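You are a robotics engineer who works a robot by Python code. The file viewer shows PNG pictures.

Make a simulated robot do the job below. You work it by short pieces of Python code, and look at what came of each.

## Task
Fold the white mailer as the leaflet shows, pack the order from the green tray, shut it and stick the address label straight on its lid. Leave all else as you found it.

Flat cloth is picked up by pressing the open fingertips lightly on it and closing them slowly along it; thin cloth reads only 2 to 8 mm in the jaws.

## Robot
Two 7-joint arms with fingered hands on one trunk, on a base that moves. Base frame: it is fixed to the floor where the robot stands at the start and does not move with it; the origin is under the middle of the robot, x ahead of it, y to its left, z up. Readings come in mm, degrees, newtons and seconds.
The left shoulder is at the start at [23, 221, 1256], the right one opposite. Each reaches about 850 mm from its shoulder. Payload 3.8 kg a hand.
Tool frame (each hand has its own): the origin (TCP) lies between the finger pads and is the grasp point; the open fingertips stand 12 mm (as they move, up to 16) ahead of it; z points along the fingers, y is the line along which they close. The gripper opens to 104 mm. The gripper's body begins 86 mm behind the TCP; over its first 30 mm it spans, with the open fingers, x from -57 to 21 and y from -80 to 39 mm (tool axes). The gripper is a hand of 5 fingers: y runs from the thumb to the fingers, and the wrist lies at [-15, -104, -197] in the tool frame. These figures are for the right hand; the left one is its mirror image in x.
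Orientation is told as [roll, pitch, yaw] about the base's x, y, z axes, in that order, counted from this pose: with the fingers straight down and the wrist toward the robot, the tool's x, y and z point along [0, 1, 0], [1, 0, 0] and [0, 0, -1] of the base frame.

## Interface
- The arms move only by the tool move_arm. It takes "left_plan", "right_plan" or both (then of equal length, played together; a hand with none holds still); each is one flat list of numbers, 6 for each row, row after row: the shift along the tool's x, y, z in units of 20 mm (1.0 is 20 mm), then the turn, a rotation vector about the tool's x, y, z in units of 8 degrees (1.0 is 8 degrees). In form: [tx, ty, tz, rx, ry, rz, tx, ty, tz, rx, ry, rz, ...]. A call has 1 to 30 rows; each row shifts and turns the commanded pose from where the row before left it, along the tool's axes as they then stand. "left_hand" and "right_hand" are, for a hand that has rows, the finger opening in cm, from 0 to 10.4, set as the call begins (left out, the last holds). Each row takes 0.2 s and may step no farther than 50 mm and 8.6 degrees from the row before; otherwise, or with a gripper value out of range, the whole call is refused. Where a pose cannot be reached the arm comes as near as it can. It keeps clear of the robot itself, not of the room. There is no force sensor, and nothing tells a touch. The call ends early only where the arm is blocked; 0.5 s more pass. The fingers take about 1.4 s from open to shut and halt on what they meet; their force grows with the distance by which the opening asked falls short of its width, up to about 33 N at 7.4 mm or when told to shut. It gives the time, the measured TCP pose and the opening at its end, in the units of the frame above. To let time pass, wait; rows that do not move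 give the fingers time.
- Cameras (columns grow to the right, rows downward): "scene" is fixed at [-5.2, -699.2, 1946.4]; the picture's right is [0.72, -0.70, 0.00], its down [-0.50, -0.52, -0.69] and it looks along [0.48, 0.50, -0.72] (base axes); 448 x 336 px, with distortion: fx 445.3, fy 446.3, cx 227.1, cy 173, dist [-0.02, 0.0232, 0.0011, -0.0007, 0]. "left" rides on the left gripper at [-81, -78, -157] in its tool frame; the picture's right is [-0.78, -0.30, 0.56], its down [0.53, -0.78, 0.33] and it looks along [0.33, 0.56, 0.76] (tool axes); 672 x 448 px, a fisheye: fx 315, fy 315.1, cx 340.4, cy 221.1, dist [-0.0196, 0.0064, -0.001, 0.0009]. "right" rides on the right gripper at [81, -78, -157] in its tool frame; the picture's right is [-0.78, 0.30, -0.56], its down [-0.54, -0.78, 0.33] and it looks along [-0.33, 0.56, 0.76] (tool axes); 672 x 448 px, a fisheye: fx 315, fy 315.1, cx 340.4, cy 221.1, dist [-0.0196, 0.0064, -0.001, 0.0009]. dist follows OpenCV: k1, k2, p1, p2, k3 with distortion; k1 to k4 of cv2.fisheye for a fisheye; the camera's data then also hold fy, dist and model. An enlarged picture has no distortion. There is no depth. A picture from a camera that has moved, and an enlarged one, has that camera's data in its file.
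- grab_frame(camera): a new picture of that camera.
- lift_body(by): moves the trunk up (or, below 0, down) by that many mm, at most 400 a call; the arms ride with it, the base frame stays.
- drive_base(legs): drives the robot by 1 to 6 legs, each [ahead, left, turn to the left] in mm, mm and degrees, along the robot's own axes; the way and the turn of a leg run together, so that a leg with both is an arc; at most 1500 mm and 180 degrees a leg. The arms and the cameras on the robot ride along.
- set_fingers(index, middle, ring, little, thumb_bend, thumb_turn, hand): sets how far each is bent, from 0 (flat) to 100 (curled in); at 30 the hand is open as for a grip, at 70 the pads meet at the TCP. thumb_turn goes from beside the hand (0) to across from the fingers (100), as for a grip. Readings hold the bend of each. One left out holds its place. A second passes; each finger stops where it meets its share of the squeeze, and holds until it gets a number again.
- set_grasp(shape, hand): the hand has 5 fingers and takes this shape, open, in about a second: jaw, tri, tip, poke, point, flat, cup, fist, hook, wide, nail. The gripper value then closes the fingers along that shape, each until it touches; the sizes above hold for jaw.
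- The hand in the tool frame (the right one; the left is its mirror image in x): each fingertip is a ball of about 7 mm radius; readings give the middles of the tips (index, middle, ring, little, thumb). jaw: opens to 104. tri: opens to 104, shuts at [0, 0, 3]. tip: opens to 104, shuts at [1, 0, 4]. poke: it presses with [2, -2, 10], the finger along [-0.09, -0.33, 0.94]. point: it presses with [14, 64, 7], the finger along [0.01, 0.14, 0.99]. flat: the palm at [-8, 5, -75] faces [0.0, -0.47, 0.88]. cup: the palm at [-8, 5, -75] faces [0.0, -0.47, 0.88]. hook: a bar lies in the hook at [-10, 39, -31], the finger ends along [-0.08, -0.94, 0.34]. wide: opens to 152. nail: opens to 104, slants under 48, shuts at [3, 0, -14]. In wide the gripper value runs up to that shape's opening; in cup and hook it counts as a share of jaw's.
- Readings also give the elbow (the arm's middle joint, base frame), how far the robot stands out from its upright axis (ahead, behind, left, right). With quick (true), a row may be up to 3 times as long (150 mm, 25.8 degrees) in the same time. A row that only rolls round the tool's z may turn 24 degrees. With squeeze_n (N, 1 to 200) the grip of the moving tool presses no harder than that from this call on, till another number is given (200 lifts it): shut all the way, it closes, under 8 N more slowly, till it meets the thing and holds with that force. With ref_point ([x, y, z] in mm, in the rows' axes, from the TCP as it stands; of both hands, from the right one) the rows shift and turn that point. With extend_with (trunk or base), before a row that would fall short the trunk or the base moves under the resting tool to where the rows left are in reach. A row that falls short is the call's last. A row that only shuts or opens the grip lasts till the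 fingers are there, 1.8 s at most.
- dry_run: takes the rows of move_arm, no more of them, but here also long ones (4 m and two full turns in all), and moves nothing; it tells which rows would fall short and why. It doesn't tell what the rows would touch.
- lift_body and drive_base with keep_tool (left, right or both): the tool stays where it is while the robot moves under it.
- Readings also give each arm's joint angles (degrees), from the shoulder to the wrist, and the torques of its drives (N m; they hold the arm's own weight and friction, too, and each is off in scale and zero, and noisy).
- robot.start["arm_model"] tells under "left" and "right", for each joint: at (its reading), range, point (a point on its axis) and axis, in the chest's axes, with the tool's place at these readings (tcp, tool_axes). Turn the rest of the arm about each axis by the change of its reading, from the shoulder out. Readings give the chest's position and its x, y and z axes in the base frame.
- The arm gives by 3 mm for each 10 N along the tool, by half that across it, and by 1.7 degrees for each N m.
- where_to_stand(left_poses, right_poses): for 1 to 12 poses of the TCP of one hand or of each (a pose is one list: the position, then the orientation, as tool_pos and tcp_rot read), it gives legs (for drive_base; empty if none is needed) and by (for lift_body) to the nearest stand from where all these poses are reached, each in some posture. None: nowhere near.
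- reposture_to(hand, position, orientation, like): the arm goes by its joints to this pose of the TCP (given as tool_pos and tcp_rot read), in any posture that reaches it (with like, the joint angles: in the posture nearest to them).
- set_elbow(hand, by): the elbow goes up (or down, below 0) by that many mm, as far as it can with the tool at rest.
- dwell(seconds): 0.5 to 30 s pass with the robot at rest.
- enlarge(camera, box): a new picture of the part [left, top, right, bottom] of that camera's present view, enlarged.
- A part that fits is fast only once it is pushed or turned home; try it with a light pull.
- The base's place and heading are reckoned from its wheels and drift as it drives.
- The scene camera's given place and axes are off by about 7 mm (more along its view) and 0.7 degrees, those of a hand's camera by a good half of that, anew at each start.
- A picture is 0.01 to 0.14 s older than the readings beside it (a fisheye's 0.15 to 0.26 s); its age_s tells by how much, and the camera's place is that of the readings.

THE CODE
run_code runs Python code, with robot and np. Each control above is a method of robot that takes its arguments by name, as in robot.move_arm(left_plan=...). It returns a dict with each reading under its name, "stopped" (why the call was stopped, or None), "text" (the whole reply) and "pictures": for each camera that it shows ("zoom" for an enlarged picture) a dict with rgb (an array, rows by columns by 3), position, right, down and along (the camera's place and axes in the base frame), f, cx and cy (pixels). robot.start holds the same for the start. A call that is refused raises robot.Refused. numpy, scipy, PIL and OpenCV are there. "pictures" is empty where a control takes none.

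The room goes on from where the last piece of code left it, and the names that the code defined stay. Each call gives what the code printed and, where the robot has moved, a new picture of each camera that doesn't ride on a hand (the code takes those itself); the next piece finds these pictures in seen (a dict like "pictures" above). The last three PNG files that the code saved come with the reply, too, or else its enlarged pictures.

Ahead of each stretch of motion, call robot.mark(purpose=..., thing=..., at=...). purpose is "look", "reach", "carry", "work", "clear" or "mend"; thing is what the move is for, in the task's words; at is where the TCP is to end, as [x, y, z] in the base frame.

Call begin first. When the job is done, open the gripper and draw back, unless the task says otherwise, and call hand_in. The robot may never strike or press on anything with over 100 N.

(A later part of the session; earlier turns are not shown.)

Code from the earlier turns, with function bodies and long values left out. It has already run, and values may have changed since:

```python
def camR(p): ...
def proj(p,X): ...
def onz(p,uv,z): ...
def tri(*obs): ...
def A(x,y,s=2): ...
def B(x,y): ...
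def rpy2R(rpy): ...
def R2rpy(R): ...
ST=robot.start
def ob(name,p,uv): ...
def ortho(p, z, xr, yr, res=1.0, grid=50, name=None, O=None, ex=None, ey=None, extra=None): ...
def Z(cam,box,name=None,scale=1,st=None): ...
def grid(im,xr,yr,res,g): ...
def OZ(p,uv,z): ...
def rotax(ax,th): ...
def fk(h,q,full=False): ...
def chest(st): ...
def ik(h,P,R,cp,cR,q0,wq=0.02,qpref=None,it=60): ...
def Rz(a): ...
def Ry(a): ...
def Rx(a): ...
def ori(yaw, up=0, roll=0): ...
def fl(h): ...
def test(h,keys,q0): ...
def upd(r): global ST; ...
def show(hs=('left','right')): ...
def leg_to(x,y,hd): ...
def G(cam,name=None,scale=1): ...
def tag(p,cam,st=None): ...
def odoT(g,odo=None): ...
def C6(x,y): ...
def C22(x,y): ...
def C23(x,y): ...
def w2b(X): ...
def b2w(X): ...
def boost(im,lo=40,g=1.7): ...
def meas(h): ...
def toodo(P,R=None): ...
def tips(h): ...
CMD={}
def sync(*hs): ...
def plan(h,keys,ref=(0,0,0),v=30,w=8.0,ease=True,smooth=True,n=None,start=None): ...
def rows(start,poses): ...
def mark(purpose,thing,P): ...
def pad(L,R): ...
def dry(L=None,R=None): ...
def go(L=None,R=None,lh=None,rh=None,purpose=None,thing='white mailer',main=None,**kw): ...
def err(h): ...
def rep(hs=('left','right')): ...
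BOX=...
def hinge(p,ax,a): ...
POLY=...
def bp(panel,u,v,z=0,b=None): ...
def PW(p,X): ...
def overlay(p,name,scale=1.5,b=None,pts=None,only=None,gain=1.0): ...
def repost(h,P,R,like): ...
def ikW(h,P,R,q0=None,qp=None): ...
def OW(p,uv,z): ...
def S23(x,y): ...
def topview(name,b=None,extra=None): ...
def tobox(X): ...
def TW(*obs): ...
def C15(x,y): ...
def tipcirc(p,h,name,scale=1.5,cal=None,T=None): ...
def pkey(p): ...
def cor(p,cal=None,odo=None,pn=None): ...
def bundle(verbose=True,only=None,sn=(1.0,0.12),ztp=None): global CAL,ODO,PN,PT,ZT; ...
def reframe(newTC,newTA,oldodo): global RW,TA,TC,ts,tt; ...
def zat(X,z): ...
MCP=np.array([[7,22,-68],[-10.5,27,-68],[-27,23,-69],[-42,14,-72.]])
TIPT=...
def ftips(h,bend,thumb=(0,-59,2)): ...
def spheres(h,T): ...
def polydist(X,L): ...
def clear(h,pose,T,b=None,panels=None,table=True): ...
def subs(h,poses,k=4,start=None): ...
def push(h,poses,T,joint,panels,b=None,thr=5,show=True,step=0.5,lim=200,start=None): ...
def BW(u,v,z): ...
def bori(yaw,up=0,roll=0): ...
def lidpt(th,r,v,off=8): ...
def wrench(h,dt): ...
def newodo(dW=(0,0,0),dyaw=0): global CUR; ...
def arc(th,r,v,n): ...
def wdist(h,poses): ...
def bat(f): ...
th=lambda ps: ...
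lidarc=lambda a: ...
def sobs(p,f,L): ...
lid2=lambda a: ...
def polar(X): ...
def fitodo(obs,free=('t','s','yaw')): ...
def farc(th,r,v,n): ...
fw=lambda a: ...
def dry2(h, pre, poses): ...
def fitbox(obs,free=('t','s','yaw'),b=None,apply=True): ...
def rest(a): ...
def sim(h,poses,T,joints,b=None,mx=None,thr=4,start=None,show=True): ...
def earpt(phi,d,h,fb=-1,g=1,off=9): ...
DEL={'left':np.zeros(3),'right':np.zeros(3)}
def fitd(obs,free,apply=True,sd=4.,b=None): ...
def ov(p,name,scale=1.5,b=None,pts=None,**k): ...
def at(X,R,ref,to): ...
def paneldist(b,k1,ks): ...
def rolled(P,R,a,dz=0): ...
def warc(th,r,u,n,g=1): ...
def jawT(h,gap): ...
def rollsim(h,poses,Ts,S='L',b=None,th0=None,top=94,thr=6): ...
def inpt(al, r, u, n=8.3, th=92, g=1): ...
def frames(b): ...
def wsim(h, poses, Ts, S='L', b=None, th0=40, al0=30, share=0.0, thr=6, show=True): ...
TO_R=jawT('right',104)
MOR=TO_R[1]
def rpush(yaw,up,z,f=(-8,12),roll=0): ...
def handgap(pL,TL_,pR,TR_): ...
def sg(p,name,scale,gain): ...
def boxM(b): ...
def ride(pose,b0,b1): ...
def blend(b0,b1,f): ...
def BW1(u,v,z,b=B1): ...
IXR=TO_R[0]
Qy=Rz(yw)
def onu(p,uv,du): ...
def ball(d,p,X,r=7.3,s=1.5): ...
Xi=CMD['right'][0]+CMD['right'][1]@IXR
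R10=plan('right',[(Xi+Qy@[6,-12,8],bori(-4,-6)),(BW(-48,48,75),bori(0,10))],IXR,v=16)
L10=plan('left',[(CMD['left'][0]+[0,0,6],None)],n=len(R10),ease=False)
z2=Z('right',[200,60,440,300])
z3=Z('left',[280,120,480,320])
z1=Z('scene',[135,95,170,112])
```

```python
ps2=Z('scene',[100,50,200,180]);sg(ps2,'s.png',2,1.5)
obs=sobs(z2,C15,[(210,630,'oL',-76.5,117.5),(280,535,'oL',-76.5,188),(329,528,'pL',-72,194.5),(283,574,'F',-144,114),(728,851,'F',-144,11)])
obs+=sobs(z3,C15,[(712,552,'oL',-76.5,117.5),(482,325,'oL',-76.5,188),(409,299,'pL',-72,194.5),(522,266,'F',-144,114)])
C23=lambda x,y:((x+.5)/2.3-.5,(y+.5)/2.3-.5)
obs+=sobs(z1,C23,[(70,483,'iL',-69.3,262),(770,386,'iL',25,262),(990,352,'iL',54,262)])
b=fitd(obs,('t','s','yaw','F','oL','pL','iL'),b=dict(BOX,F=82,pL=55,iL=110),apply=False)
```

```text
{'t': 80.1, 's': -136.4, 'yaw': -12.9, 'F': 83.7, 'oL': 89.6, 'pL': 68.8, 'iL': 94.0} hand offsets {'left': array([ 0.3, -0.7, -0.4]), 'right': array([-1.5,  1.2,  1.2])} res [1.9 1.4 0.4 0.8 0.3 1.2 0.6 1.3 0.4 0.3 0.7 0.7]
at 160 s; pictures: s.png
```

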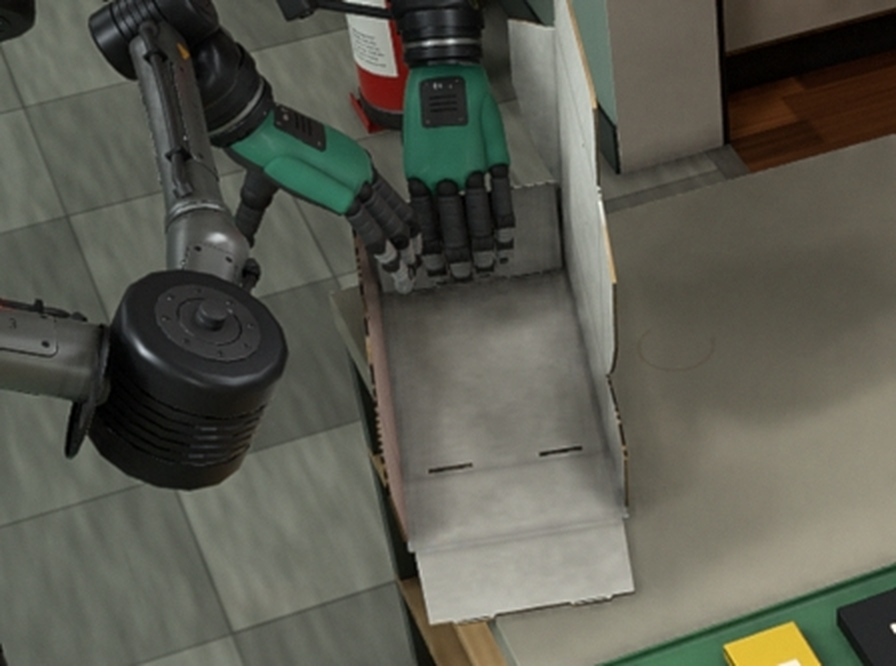

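```python
obs+=sobs(ps2,A,[(539,454,'base',24,-110.5),(582,448,'base',55,-110.5),(472,465,'base',-24,-110.5),(429,472,'base',-55,-110.5),(635,593,'iR',69.3,-262),(428,624,'iR',-69.3,-262),(615,283,'wR',263,-166),(509,22,'wL',263,166)])
b=fitd(obs,('t','s','yaw','F','B','oL','pL','iL'),b=b)
# left: out of the wall, then flat fingers across the spine
Rlf=bori(-68,-22)
TLf=ftips('left',0,(0,-44,2));MFL=TLf[1]
Lpress=(BW(10,92,82)-Rlf@MFL,Rlf)
print(np.round(tobox(Lpress[0]+TLf@Rlf.T)).astype(int).tolist(),{k:v for k,v in clear('left',Lpress,TLf).items() if v[0]<20},wdist('left',[Lpress]))
Lhov=(Lpress[0]+Rz(BOX['yaw'])@[-8,22,38],Rlf)
for bd in (50,40,30,20,10,0):
    T=ftips('left',bd,(0,-44,2));print(bd,np.round(tobox(Lhov[0]+T[1]@Rlf.T)),{k:v for k,v in clear('left',Lhov,T).items() if v[0]<20})
T7=jawT('left',72)
L12=plan('left',[(CMD['left'][0]+[0,0,35],None),(CMD['left'][0]+Rz(BOX['yaw'])@[-5,8,72],bori(-88,-4)),Lhov],v=26)
for i,ps in enumerate(L12): print(i,np.round(tobox(ps[0]+ps[1]@T7[1])).astype(int).tolist(),{k:v for k,v in clear('left',ps,T7).items() if v[0]<10})
Rr=bori(0,25)
R12=plan('right',[(BW(-12,22,60),bori(0,23)),(BW(-3,18,30),Rr),(BW(-3,18,1.5),Rr)],MOR,v=14)
for i,ps in enumerate(R12): print(i,np.round(tobox(ps[0]+TO_R[[1,4]]@ps[1].T)).astype(int).tolist(),{k:v for k,v in clear('right',ps,TO_R).items() if v[0]<10},handgap(L12[min(i,len(L12)-1)],T7,ps,TO_R))
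print(handgap(Lpress,TLf,R12[-1],TO_R),handgap(Lhov,TLf,R12[-1],TO_R))
r=dry(L=L12,R=R12)
```

```text
{'t': 80.1, 's': -136.4, 'yaw': -12.8, 'F': 83.7, 'B': 87.4, 'oL': 89.6, 'pL': 68.8, 'iL': 94.1} hand offsets {'left': array([ 0.3, -0.8, -0.4]), 'right': array([-1.4,  1.2,  1.2])} res [2.  1.4 0.4 0.8 0.3 1.2 0.6 1.4 0.4 0.3 0.7 0.7 0.6 0.4 0.1 0.1 0.3 0.8 0.7 1.5]
[[-15, 94, 82], [10, 91, 82], [27, 108, 82], [38, 140, 83], [-49, 209, 5]] {'eBL': (6.4, 'ring', [152, 164, 6]), 'eFL': (8.5, 'index', [-151, 174, 0]), 'oL': (1.6, 'ring', [22, 198, 0]), 'pL': (-0.8, 'ring', [26, 198, -6]), 'iL': (2.5, 'ring', [26, 186, -6])} [554]
50 [-21. 170.  70.] {}
40 [-16. 158.  75.] {}
30 [-11. 146.  80.] {'oL': (15.5, 'index', [-27, 195, -23]), 'pL': (18.0, 'index', [-27, 168, -17])}
20 [ -6. 133.  90.] {'eFL': (18.5, 'index', [-157, 172, -16]), 'oL': (12.7, 'index', [-25, 205, -12]), 'pL': (15.1, 'index', [-25, 181, -22]), 'iL': (18.7, 'index', [-25, 171, 13])}
10 [ -2. 122. 104.] {}
0 [  2. 113. 120.] {'wL': (17.8, 'little', [190, 179, 16])}
0 [-9, 72, 34] {}
1 [-8, 73, 59] {}
2 [-8, 76, 85] {}
3 [-8, 87, 98] {}
4 [-9, 104, 99] {}
5 [-12, 127, 94] {}
6 [-15, 148, 82] {}
7 [-16, 159, 74] {}
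0 [[-48, 32, 74], [-164, 45, 99]] {} (10, 'index', 'index')
1 [[-35, 29, 72], [-149, 41, 103]] {} (4, 'index', 'index')
2 [[-23, 25, 67], [-135, 37, 106]] {} (6, 'middle', 'index')
3 [[-12, 22, 60], [-121, 33, 108]] {} (15, 'middle', 'palm')
4 [[-6, 19, 49], [-114, 30, 98]] {} (35, 'middle', 'palm')
5 [[-3, 18, 36], [-111, 29, 87]] {} (62, 'palm', 'cam')
6 [[-3, 18, 22], [-110, 29, 74]] {} (76, 'palm', 'cam')
7 [[-3, 18, 9], [-110, 29, 61]] {'base': (-1.0, 'middle', [-3, 18, 7]), 'F': (9.0, 'thumb', [-154, 30, -16]), 'table': (1.6, 'middle')} (81, 'palm', 'cam')
8 [[-3, 18, 2], [-110, 29, 53]] {'base': (-7.8, 'middle', [-3, 18, 0]), 'F': (4.8, 'thumb', [-153, 31, -13]), 'table': (-5.8, 'middle')} (75, 'palm', 'cam')
(36, 'middle', 'palm') (58, 'index', 'palm')
dry 9 rows: every row is in reach
left fingertips at the last pose, as now bent (base frame): [[765.0, 590.0, 918.0], [782.0, 589.0, 917.0], [799.0, 587.0, 921.0], [813.0, 588.0, 933.0], [778.0, 636.0, 900.0]]
right fingertips at the last pose, as now bent (base frame): [[726.0, 458.0, 852.0], [718.0, 443.0, 850.0], [711.0, 429.0, 854.0], [707.0, 412.0, 872.0], [633.0, 508.0, 902.0]]
at 160 s; pictures: scene
```

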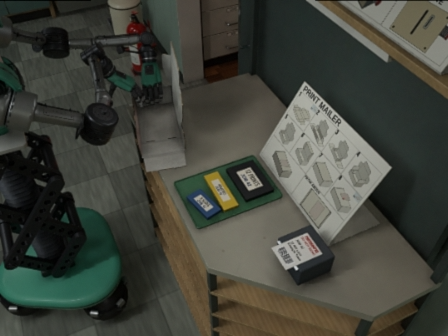

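```python
T7=jawT('left',48)
L12=plan('left',[(CMD['left'][0]+[0,0,35],None),(CMD['left'][0]+Rz(BOX['yaw'])@[-3,8,70],bori(-88,-4)),Lhov],v=26)
R12=[CMD['right']]*2+plan('right',[(BW(-14,18,60),bori(0,23)),(BW(-3,15,30),Rr),(BW(-3,15,1.5),Rr)],MOR,v=14)
print([handgap(L12[min(i,len(L12)-1)],T7,ps,TO_R)[0] for i,ps in enumerate(R12)],[min(v[0] for v in clear('left',ps,T7).values()) for ps in L12])
r=go(L=L12,R=R12,lh=4.8,purpose='reach',thing='left side wall of the white mailer',main='left')
if not r['stopped']:
    mark('mend','front wall of the white mailer',CMD['right'][0])
    upd(robot.set_fingers(thumb_bend=52,hand='right'))
    mark('reach','left side wall of the white mailer',CMD['left'][0])
    upd(robot.set_fingers(index=0,middle=0,ring=0,little=0,hand='left'))
rep();print(ST['left_fingertips'],ST['right_fingertips'])
z2=Z('right',[100,0,420,320]);sg(z2,'r0.png',1.5,1.5)
z3=Z('left',[200,60,480,340]);sg(z3,'l0.png',1.5,1.5)
ps2=Z('scene',[110,55,195,140]);sg(ps2,'s0.png',2,1.6)
```

```text
[18, 17, 16, 28, 46, 69, 94, 102, 92, 83, 78] [3.9, 11.3, 13.9, 13.5, 11.8, 13.6, 27.9, 37.6]
t 166.0 stopped None chest [208.8, 615.1, 1259.1]
left W [80.5 59.1 64. ] [  0.1 -22.  -81. ] err [-1.6 -2.6  2.4] [ 0.  -0.1 -0.1] gap 106.9 bend [9.0, 11.0, 7.0, 10.0, 36.0, 100.0]
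   q [33.9, 29.7, -18.2, 70.4, 92.0, -81.3, -78.2] tq [14.43, 3.8, 4.88, 4.46, 0.88, 0.43, 0.01]
   tipsW [[80.9, -16.5, 111.2], [104.0, -20.3, 108.3], [124.4, -12.8, 114.6], [139.7, 13.9, 116.7], [76.2, 86.9, 48.5]]
right W [ 34.6 -99.   35.7] [  0.4  23.5 -12.6] err [ 2.  -0.   5.7] [ 0.  -1.5  0.1] gap 100.7 bend [31.0, 32.0, 30.0, 30.0, 6.0, 99.0]
   q [60.3, 15.6, -72.7, 81.9, 45.5, -88.4, 74.2] tq [7.31, -0.3, -0.64, 0.54, 0.73, -0.41, 0.1]
   tipsW [[85.7, -103.9, 10.3], [81.3, -120.0, 10.8], [82.7, -137.8, 12.1], [83.5, -154.1, 29.8], [-16.7, -85.3, 57.0]]
[[-11.5, 87.0, -15.8], [10.7, 92.7, -10.3], [32.0, 91.2, -17.7], [51.4, 69.8, -28.5], [0.1, -31.9, 3.8]] [[6.3, 56.9, 3.0], [-10.3, 56.0, 2.8], [-27.4, 60.3, -0.6], [-43.0, 57.2, -18.7], [2.2, -57.1, 1.6]]
at 166 s; pictures: scene, r0.png, l0.png, s0.png
```

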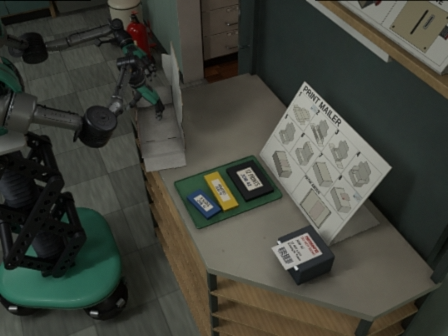

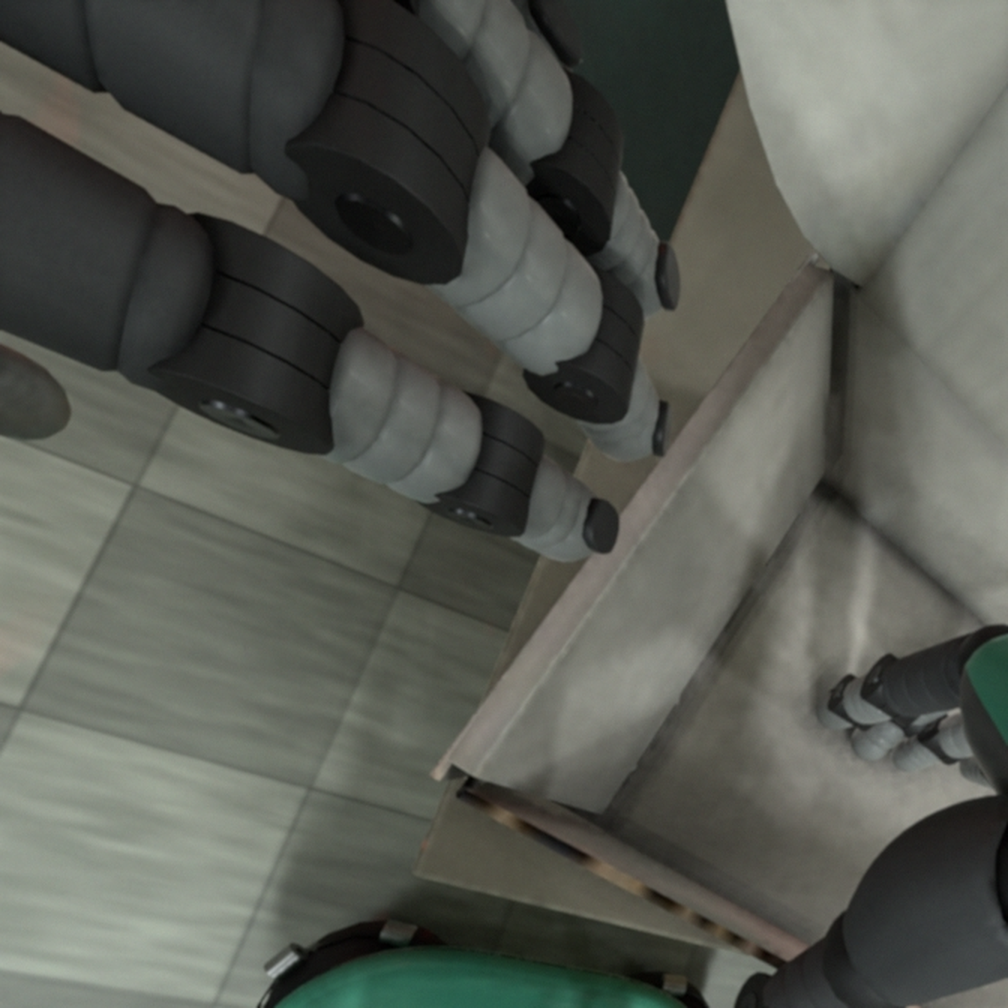

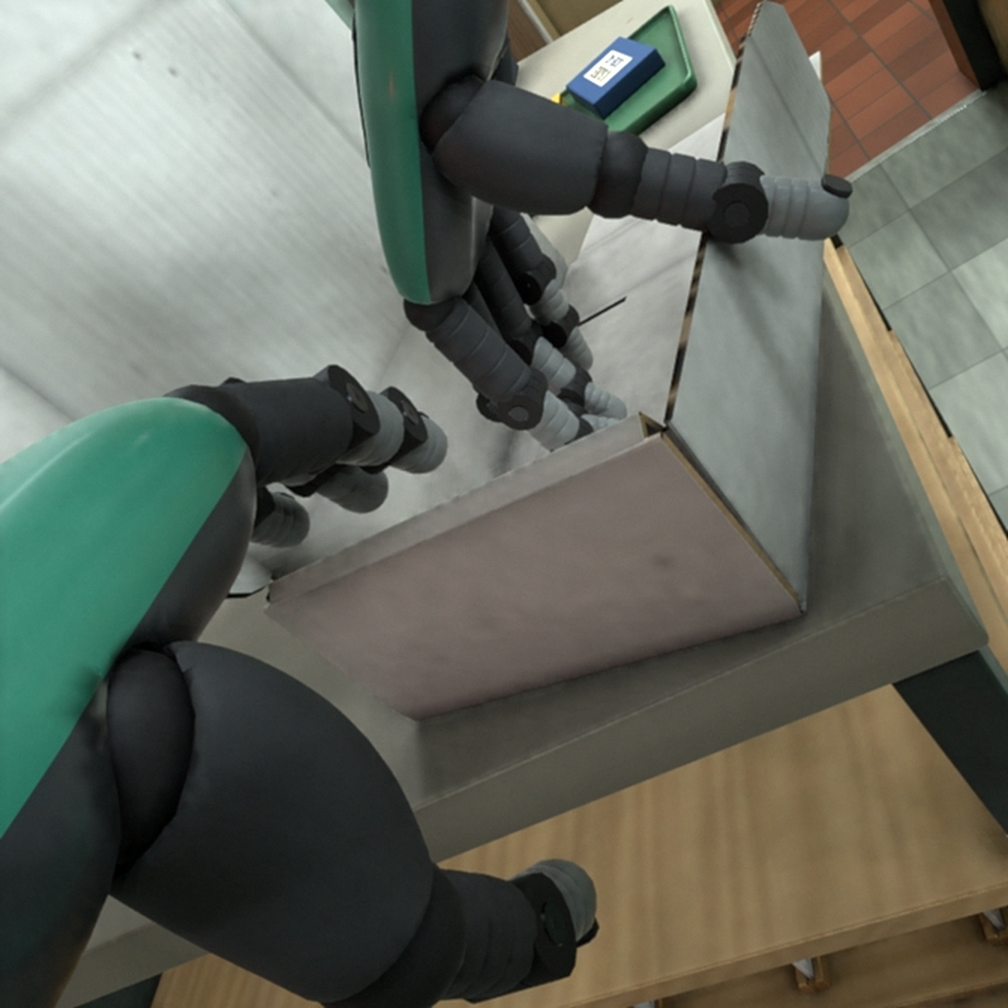

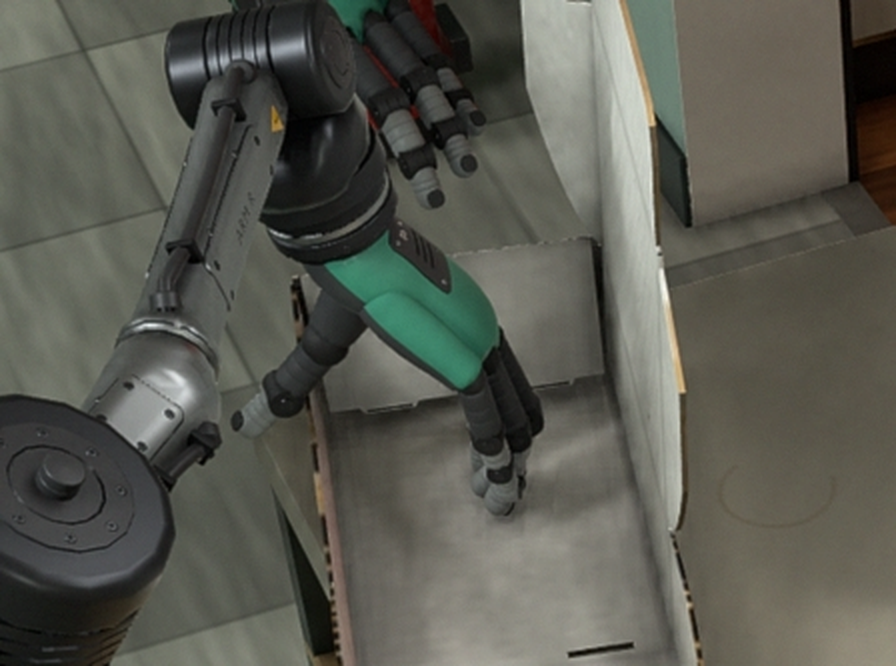

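```python
obs=sobs(z2,C15,[(435,777,'oL',-76.5,188),(815,256,'oL',76.5,188),(460,793,'F',-144,114),(603,815,'iL',-69.3,262),(824,473,'iL',69.3,262)])
obs+=sobs(z3,C15,[(803,612,'oL',-76.5,117.5),(661,432,'oL',-76.5,188),(640,415,'pL',-72,194.5),(417,720,'oL',76.5,117.5),(266,606,'oL',76.5,188),(625,299,'base',-55,-110.5),(762,2,'eFR',-126.5,-184)])
obs+=sobs(ps2,A,[(568,655,'base',24,-110.5),(634,646,'base',55,-110.5),(604,375,'iL',69.3,262),(330,412,'iL',-69.3,262),(683,390,'wR',263,-166)])
b=fitd(obs,('t','s','yaw','F','B','oL','pL','iL'))
Rlf=bori(-68,-22)
L13=plan('left',[(BW(9,86,104),Rlf),(BW(10,83,84),Rlf)],MFL,v=14)
L14=plan('left',[(BW(10,83,63),Rlf)],MFL,v=4,start=L13[-1])
for ps in L13: print({k:v for k,v in clear('left',ps,TLf).items() if v[0]<8},handgap(ps,TLf,CMD['right'],TO_R))
print(handgap(L14[-1],TLf,CMD['right'],TO_R))
r=go(L=L13+L14,purpose='work',thing='left side wall of the white mailer')
rep();print(ST['left_fingertips'],ST['right_fingertips'])
z2=Z('right',[140,40,400,300]);sg(z2,'r0.png',1.5,1.8)
z3=Z('left',[230,80,450,300]);sg(z3,'l0.png',1.5,1.5)
z1=Z('scene',[135,95,170,112]);sg(z1,'s0.png',2.3,2.2)
```

```text
{'t': 80.0, 's': -136.3, 'yaw': -12.6, 'F': 88.5, 'B': 87.5, 'oL': 89.3, 'pL': 66.5, 'iL': 85.6} hand offsets {'left': array([-1.8,  1.8,  3.8]), 'right': array([-0.8, -0.2,  1.5])} res [ 2.1  1.7  0.6  0.5  1.1  1.8  0.9  0.4  3.9  1.2 96.8 11.1  0.3  0.2  0.6  0.4  0. ]
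{} (54, 'index', 'palm')
{} (42, 'index', 'palm')
{} (33, 'index', 'palm')
{} (30, 'middle', 'palm')
{'oL': (5.1, 'ring', [19, 201, 5]), 'pL': (2.3, 'ring', [22, 200, -9]), 'iL': (5.4, 'ring', [22, 183, -9])} (30, 'middle', 'palm')
(34, 'middle', 'index')
t 168.9 stopped None chest [207.3, 615.7, 1258.1]
left W [81.4 28.3 10.9] [  0.9 -23.  -81. ] err [-0.8 -1.6  6.3] [-0.9 -1.  -0. ] gap 115.8 bend [0.0, 0.0, 0.0, 0.0, 3.0, 100.0]
   q [32.6, 24.4, -20.0, 64.1, 90.0, -76.2, -84.8] tq [8.68, 4.26, 2.03, 0.91, -0.93, 0.16, 0.12]
   tipsW [[82.4, -51.5, 70.3], [106.1, -59.4, 70.6], [127.1, -46.6, 73.4], [141.9, -17.9, 74.2], [77.2, 55.8, -5.0]]
right W [ 35.1 -99.5  35.5] [  0.5  23.5 -12.5] err [ 2.6 -0.5  5.5] [ 0.1 -1.6  0.2] gap 100.1 bend [31.0, 32.0, 30.0, 30.0, 7.0, 99.0]
   q [60.3, 15.5, -72.7, 81.8, 45.5, -88.3, 74.2] tq [7.68, -0.27, -0.48, 1.06, 0.74, -0.62, 0.07]
   tipsW [[86.3, -104.3, 10.1], [82.8, -120.7, 9.9], [83.3, -138.2, 11.8], [84.2, -154.5, 29.5], [-16.1, -85.9, 56.8]]
[[-11.2, 95.9, -24.0], [10.9, 106.6, -19.4], [33.8, 99.1, -25.3], [53.1, 75.5, -35.9], [0.1, -31.9, 3.8]] [[6.3, 56.9, 3.0], [-10.5, 57.1, 3.0], [-27.4, 60.3, -0.6], [-43.0, 57.2, -18.7], [2.2, -57.1, 1.6]]
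at 169 s; pictures: scene, r0.png, l0.png, s0.png
```

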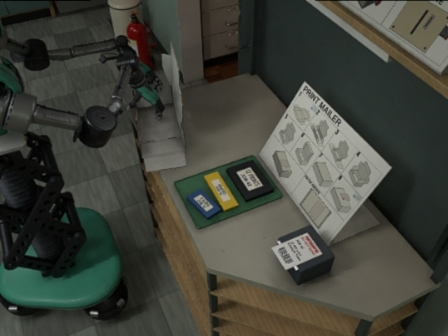

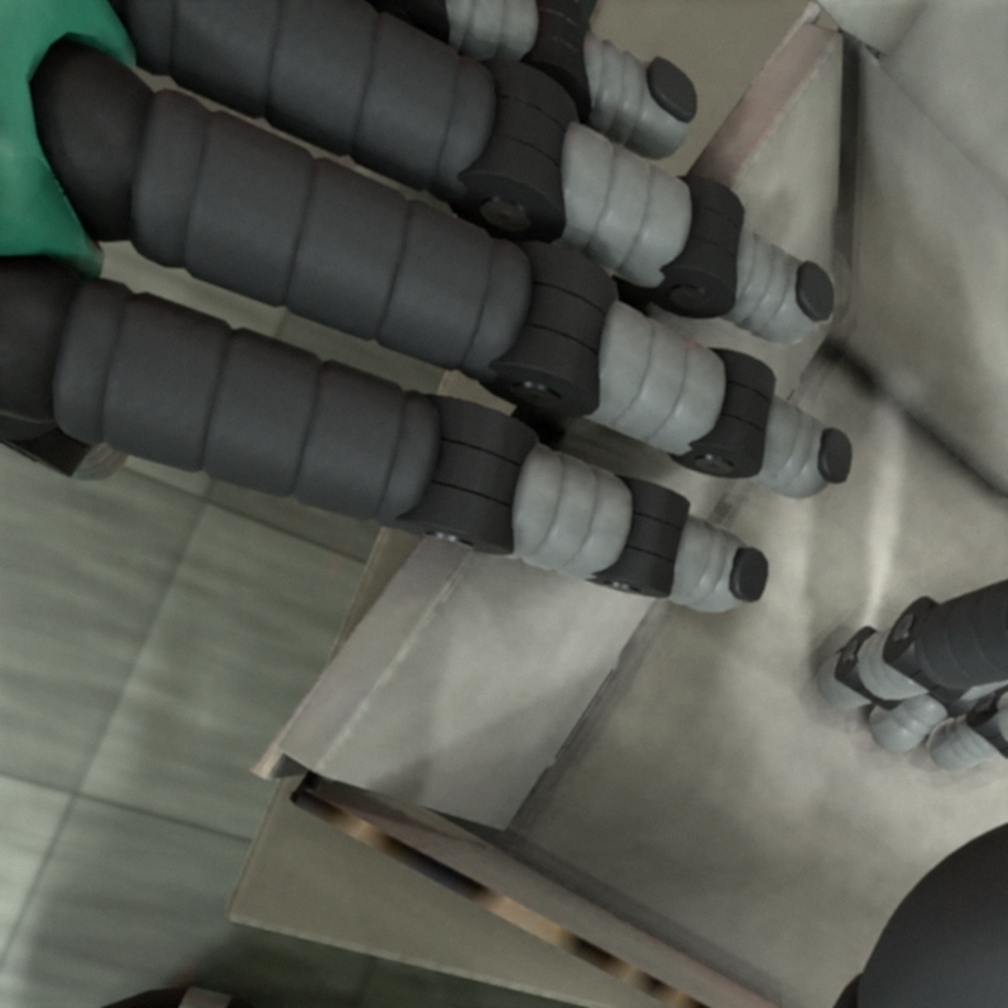

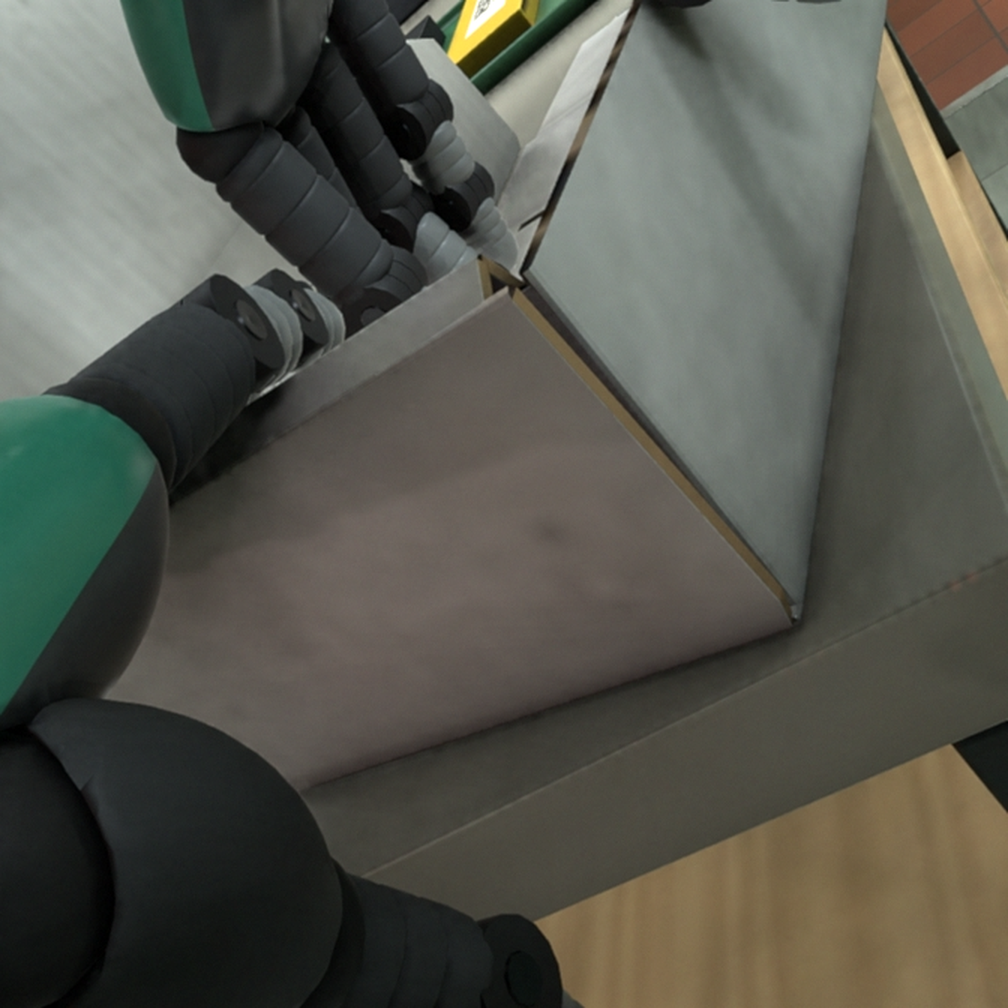

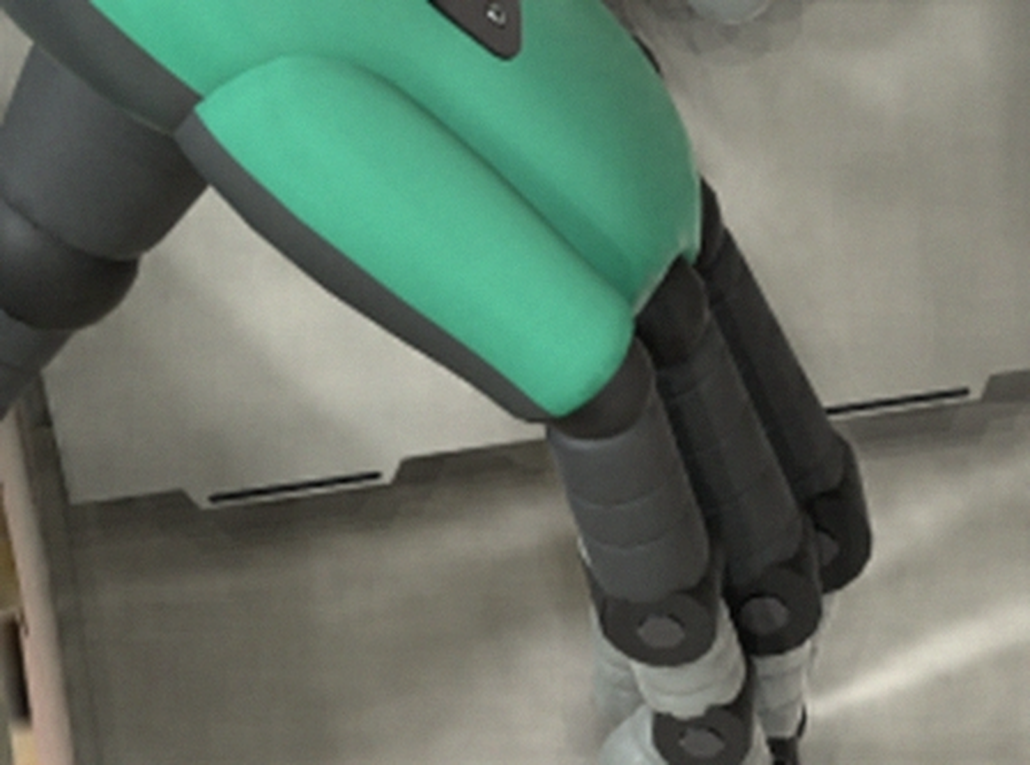

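```python
import inspect
print(POLY)
pS=G('scene','s.png',2)
pL=G('left','l.png',1.5)
pR=G('right','r.png',1.5)
rep()
```

```text
{'base': [(-75, -117.5), (75, -117.5), (75, 117.5), (-75, 117.5)], 'F': [(-75, -114), (-144, -114), (-144, -11), (-133, 0), (-144, 11), (-144, 114), (-75, 114)], 'B': [(75, -114), (145, -114), (145, 114), (75, 114)], 'lid': [(145, -106), (290, -106), (290, 106), (145, 106)], 'tuck': [(290, -101), (333, -101), (348, -95), (354, -80), (354, 80), (348, 95), (333, 101), (290, 101)], 'wL': [(148, 106), (150, 116), (163, 135), (185, 153), (209, 166), (263, 166), (283, 106)], 'eBL': [(78.5, 114), (78.5, 180), (82, 184), (126.5, 184), (139.5, 159), (142.5, 114)], 'eFL': [(-78.5, 114), (-78.5, 180), (-82, 184), (-126.5, 184), (-139.5, 159), (-142.5, 114)], 'oL': [(-76.5, 117.5), (76.5, 117.5), (76.5, 188), (-76.5, 188)], 'pL': [(-72, 188), (72, 188), (72, 194.5), (-72, 194.5)], 'iL': [(-72, 194.5), (72, 194.5), (69.3, 262), (54, 262), (53, 265), (26, 265), (25, 262), (-25, 262), (-26, 265), (-53, 265), (-54, 262), (-69.3, 262)], 'wR': [(148, -106), (150, -116), (163, -135), (185, -153), (209, -166), (263, -166), (283, -106)], 'eBR': [(78.5, -114), (78.5, -180), (82, -184), (126.5, -184), (139.5, -159), (142.5, -114)], 'eFR': [(-78.5, -114), (-78.5, -180), (-82, -184), (-126.5, -184), (-139.5, -159), (-142.5, -114)], 'oR': [(-76.5, -117.5), (76.5, -117.5), (76.5, -188), (-76.5, -188)], 'pR': [(-72, -188), (72, -188), (72, -194.5), (-72, -194.5)], 'iR': [(-72, -194.5), (72, -194.5), (69.3, -262), (54, -262), (53, -265), (26, -265), (25, -262), (-25, -262), (-26, -265), (-53, -265), (-54, -262), (-69.3, -262)]}
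t 168.9 stopped None chest [207.3, 615.7, 1258.1]
left W [81.4 28.3 10.9] [  0.9 -23.  -81. ] err [-0.8 -1.6  6.3] [-0.9 -1.  -0. ] gap 115.8 bend [0.0, 0.0, 0.0, 0.0, 3.0, 100.0]
   q [32.6, 24.4, -20.0, 64.1, 90.0, -76.2, -84.8] tq [8.68, 4.26, 2.03, 0.91, -0.93, 0.16, 0.12]
   tipsW [[82.4, -51.5, 70.3], [106.1, -59.4, 70.6], [127.1, -46.6, 73.4], [141.9, -17.9, 74.2], [77.2, 55.8, -5.0]]
right W [ 35.1 -99.5  35.5] [  0.5  23.5 -12.5] err [ 2.6 -0.5  5.5] [ 0.1 -1.6  0.2] gap 100.1 bend [31.0, 32.0, 30.0, 30.0, 7.0, 99.0]
   q [60.3, 15.5, -72.7, 81.8, 45.5, -88.3, 74.2] tq [7.68, -0.27, -0.48, 1.06, 0.74, -0.62, 0.07]
   tipsW [[86.3, -104.3, 10.1], [82.8, -120.7, 9.9], [83.3, -138.2, 11.8], [84.2, -154.5, 29.5], [-16.1, -85.9, 56.8]]
at 169 s; pictures: s.png, l.png, r.png
```

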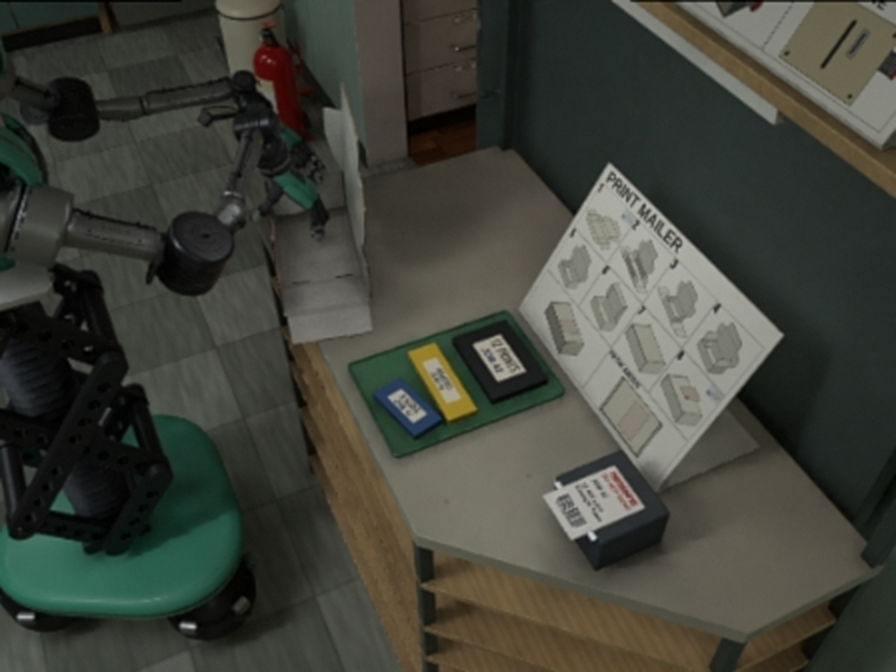

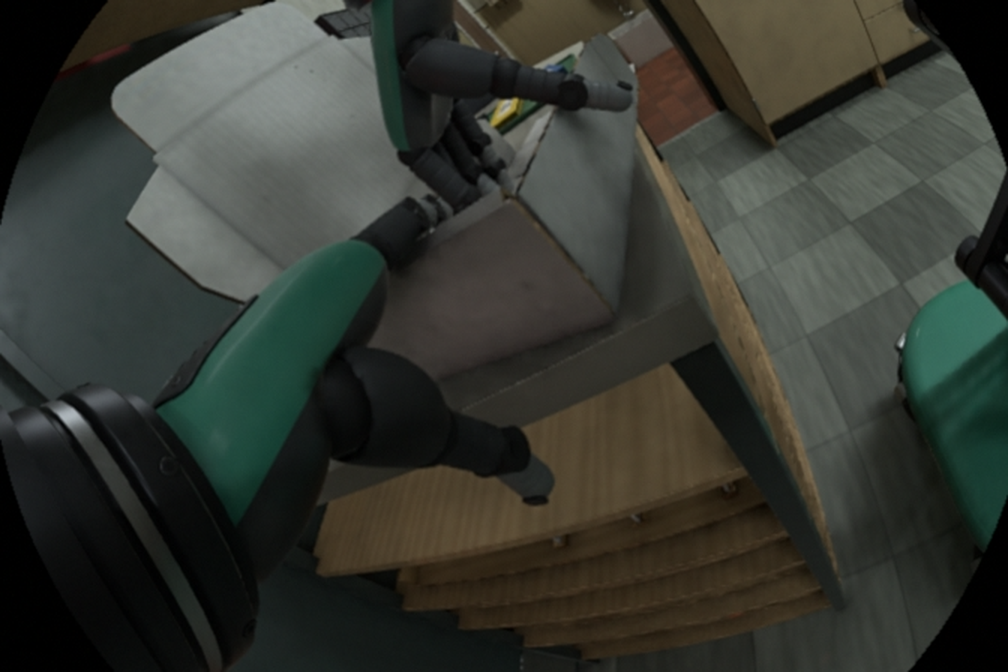

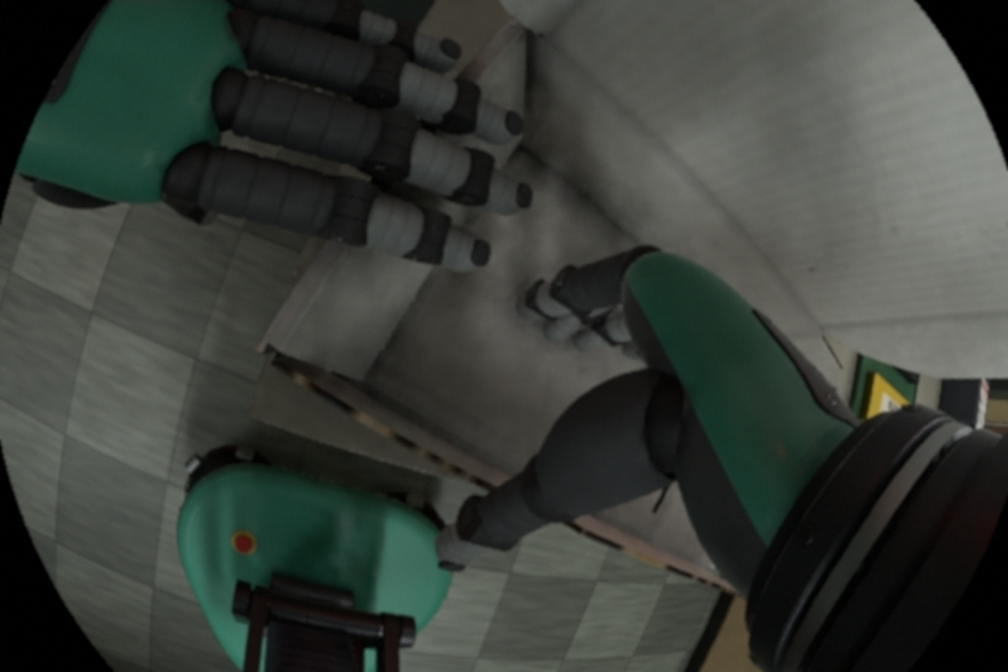

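```python
z1=Z('right',[150,100,370,300])
sg(z1,'z1.png',1.5,2.0)
z2=Z('right',[260,0,400,160])
sg(z2,'z2.png',1.5,2.0)
print(DEL, z1['rgb'].shape)
ov(z1,'z1o.png',1.5,gain=2.0)
```

```text
{'left': array([-1.8,  1.8,  3.8]), 'right': array([-0.8, -0.2,  1.5])} (672, 672, 3)
at 169 s; pictures: z1.png, z2.png, z1o.png
```

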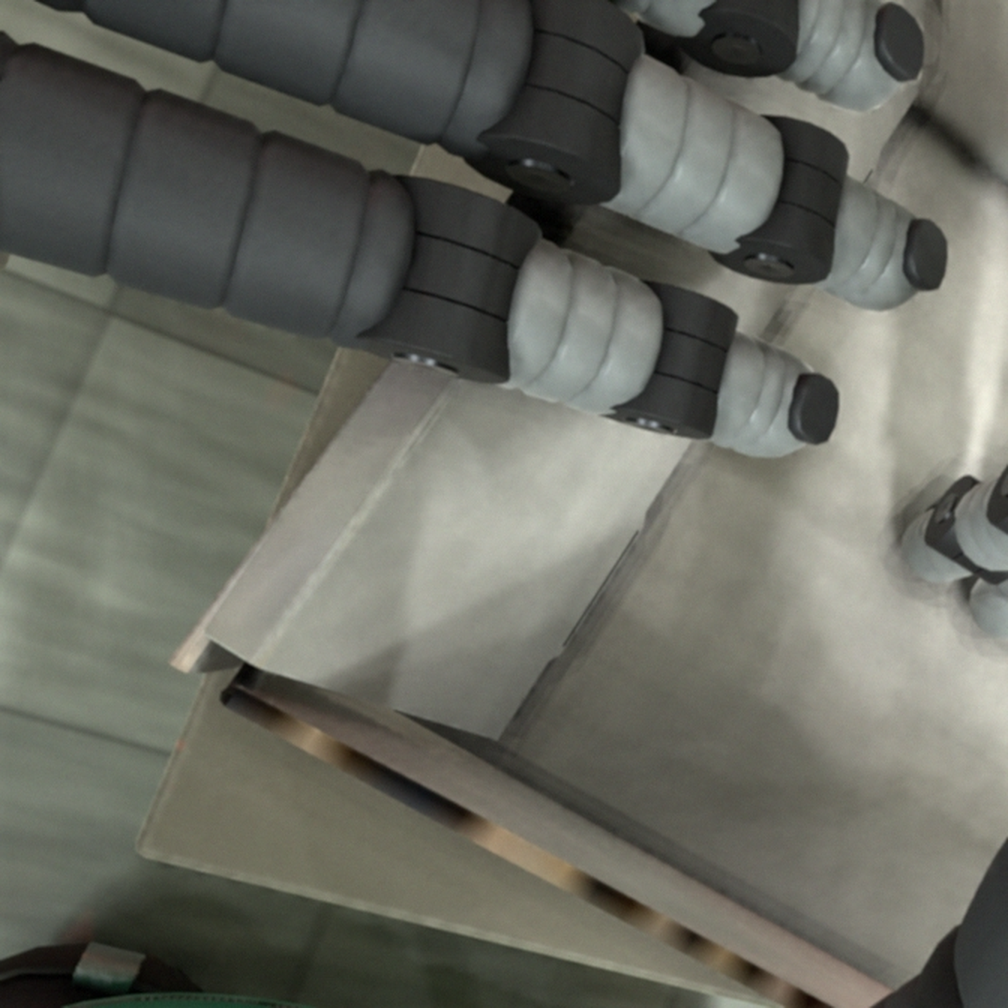

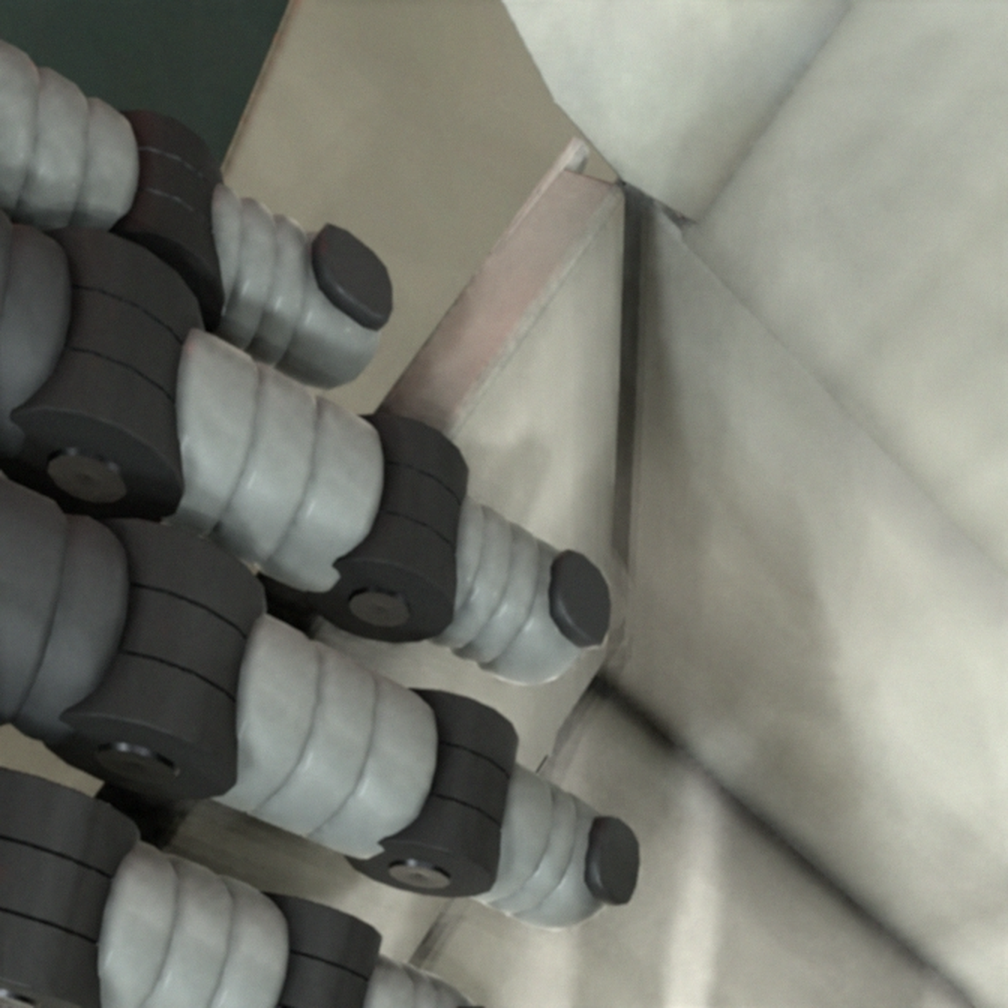

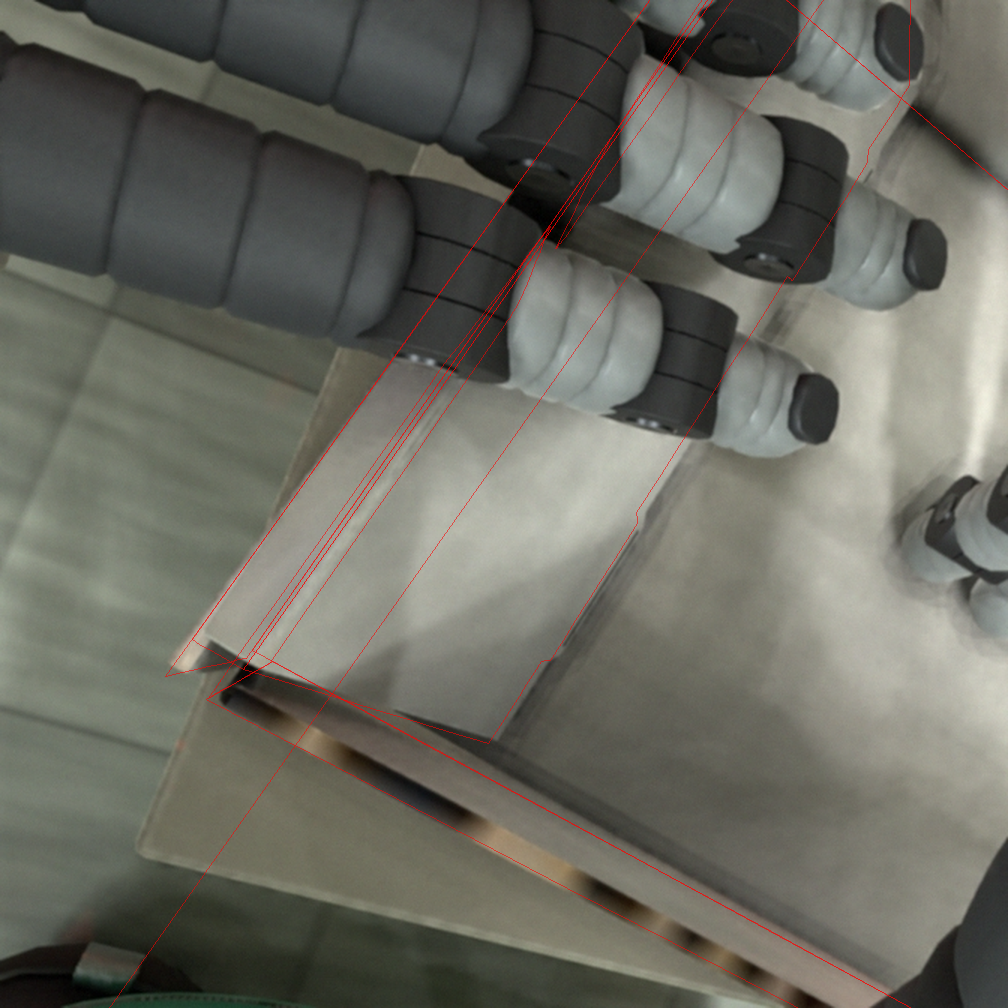

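```python
np.set_printoptions(precision=1,suppress=True)
print(TO_R,MOR,IXR,TLf,MFL,TIPT,MCP)
bL=dict(BOX,pL=75,iL=105)
TRnow=np.array(ST['right_fingertips']);print(TRnow)
pLm=meas('left');TLn=np.array(ST['left_fingertips'])
res=[]
for u in (-45,-35,-25,-15):
  for yaw in (0,15,30):
    for up in (20,30,40):
      for roll in (-30,-20,-10,10,20,30):
        Rr=bori(yaw,up,roll)
        T=TRnow
        # lowest tip at z=11, leftmost tip at v=102.5
        rel=np.array([tobox(BW(0,0,0)+Rr@t) for t in T[:4]])
        P=BW(u-rel[0,0],102.5-rel[:,1].max(),11-rel[:,2].min())
        c=clear('right',(P,Rr),T,bL,['F','B','lid','pL','oL','eFL'])
        g=handgap(pLm,TLn,(P,Rr),T)
        res.append((min(g[0],c['F'][0],c['pL'][0]+3),u,yaw,up,roll,g,c['F'][:2],c['pL'][:2],round(rel[0,2]+11-rel[:,2].min())))
res.sort(key=lambda x:-x[0])
for r in res[:25]: print(r)
```

```text
[[  6.   59.    3. ]
 [-11.   59.    4. ]
 [-28.   59.    0. ]
 [-43.5  57.  -19. ]
 [  0.  -60.    2.5]] [-11.  59.   4.] [ 6. 59.  3.] [[-11.1  95.6 -24.3]
 [ 10.8 106.1 -20.1]
 [ 32.2  98.1 -23.6]
 [ 54.9  74.  -34. ]
 [ -0.  -44.    2. ]] [ 10.8 106.1 -20.1] {0: [[11.1, 95.6, -24.3], [-10.8, 106.1, -20.1], [-32.2, 98.1, -23.6], [-54.9, 74, -34]], 12: [[9.8, 82, -10], [-10.4, 88.5, -6.5], [-30.1, 85, -11.5], [-52.5, 67, -27]], 30: [[6, 58.5, 3], [-11, 59, 4], [-28, 59, 0], [-43.5, 57, -19]], 70: [[6, 7, 4], [-11, 7, 4], [-27, 8, 0], [-42, 10, -12]]} [[  7.   22.  -68. ]
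 [-10.5  27.  -68. ]
 [-27.   23.  -69. ]
 [-42.   14.  -72. ]]
[[  6.3  56.9   3. ]
 [-10.5  57.1   3. ]
 [-27.4  60.3  -0.6]
 [-43.   57.2 -18.7]
 [  2.2 -57.1   1.6]]
(3, -45, 0, 20, 20, (3, 'index', 'index'), (10.1, 'palm'), (14.3, 'index'), 20)
(3, -45, 0, 20, 30, (3, 'index', 'index'), (3.9, 'palm'), (19.7, 'index'), 26)
(2, -45, 0, 20, 10, (2, 'index', 'middle'), (13.7, 'little'), (6.5, 'index'), 15)
(-1, -45, 15, 20, 30, (-1, 'index', 'index'), (22.5, 'index'), (16.8, 'index'), 26)
(-2, -45, 0, 30, 30, (-2, 'index', 'index'), (19.3, 'palm'), (19.2, 'index'), 27)
(-2, -45, 15, 20, 20, (-2, 'index', 'middle'), (22.4, 'index'), (12.2, 'index'), 20)
(-3, -45, 0, 30, 20, (-3, 'index', 'index'), (22.4, 'index'), (14.1, 'index'), 21)
(-4, -45, 15, 20, 10, (-4, 'index', 'middle'), (22.0, 'index'), (5.7, 'index'), 15)
(-4, -35, 0, 20, 30, (-4, 'index', 'index'), (12.2, 'palm'), (19.7, 'index'), 26)
(-4.7, -45, 0, 20, -10, (-4, 'index', 'middle'), (17.5, 'index'), (-7.7, 'index'), 11)
(-5, -45, 0, 30, 10, (-5, 'index', 'index'), (22.2, 'index'), (6.3, 'index'), 15)
(-5, -45, 15, 20, -10, (-5, 'index', 'middle'), (14.5, 'index'), (-7.9, 'index'), 11)
(-5, -35, 0, 20, 20, (-5, 'index', 'index'), (17.2, 'palm'), (14.3, 'index'), 20)
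(-5, -25, 0, 40, 30, (-5, 'middle', 'index'), (27.3, 'thumb'), (18.9, 'index'), 27)
(-6, -45, 0, 20, -20, (-6, 'index', 'middle'), (19.2, 'index'), (-7.3, 'middle'), 11)
(-6, -35, 0, 20, 10, (-6, 'index', 'index'), (21.5, 'palm'), (6.5, 'index'), 15)
(-6, -25, 15, 30, 30, (-6, 'index', 'index'), (18.5, 'thumb'), (15.0, 'index'), 27)
(-6, -15, 15, 20, 30, (-6, 'middle', 'index'), (13.2, 'thumb'), (16.8, 'index'), 26)
(-6, -15, 30, 40, 30, (-6, 'middle', 'index'), (10.6, 'thumb'), (6.7, 'index'), 27)
(-7, -45, 15, 20, -20, (-7, 'index', 'ring'), (12.8, 'index'), (-7.5, 'middle'), 11)
(-7, -45, 30, 20, 30, (-7, 'index', 'index'), (22.1, 'thumb'), (13.0, 'index'), 26)
(-7, -25, 0, 40, 20, (-7, 'middle', 'index'), (28.4, 'thumb'), (13.7, 'index'), 22)
(-7, -25, 15, 30, 20, (-7, 'index', 'index'), (21.3, 'thumb'), (10.2, 'index'), 21)
(-7, -15, 0, 30, 30, (-7, 'middle', 'index'), (21.2, 'thumb'), (19.2, 'index'), 27)
(-7, -15, 15, 20, 20, (-7, 'index', 'index'), (15.6, 'thumb'), (12.2, 'index'), 20)
at 169 s; pictures: none, as the robot has not moved
```

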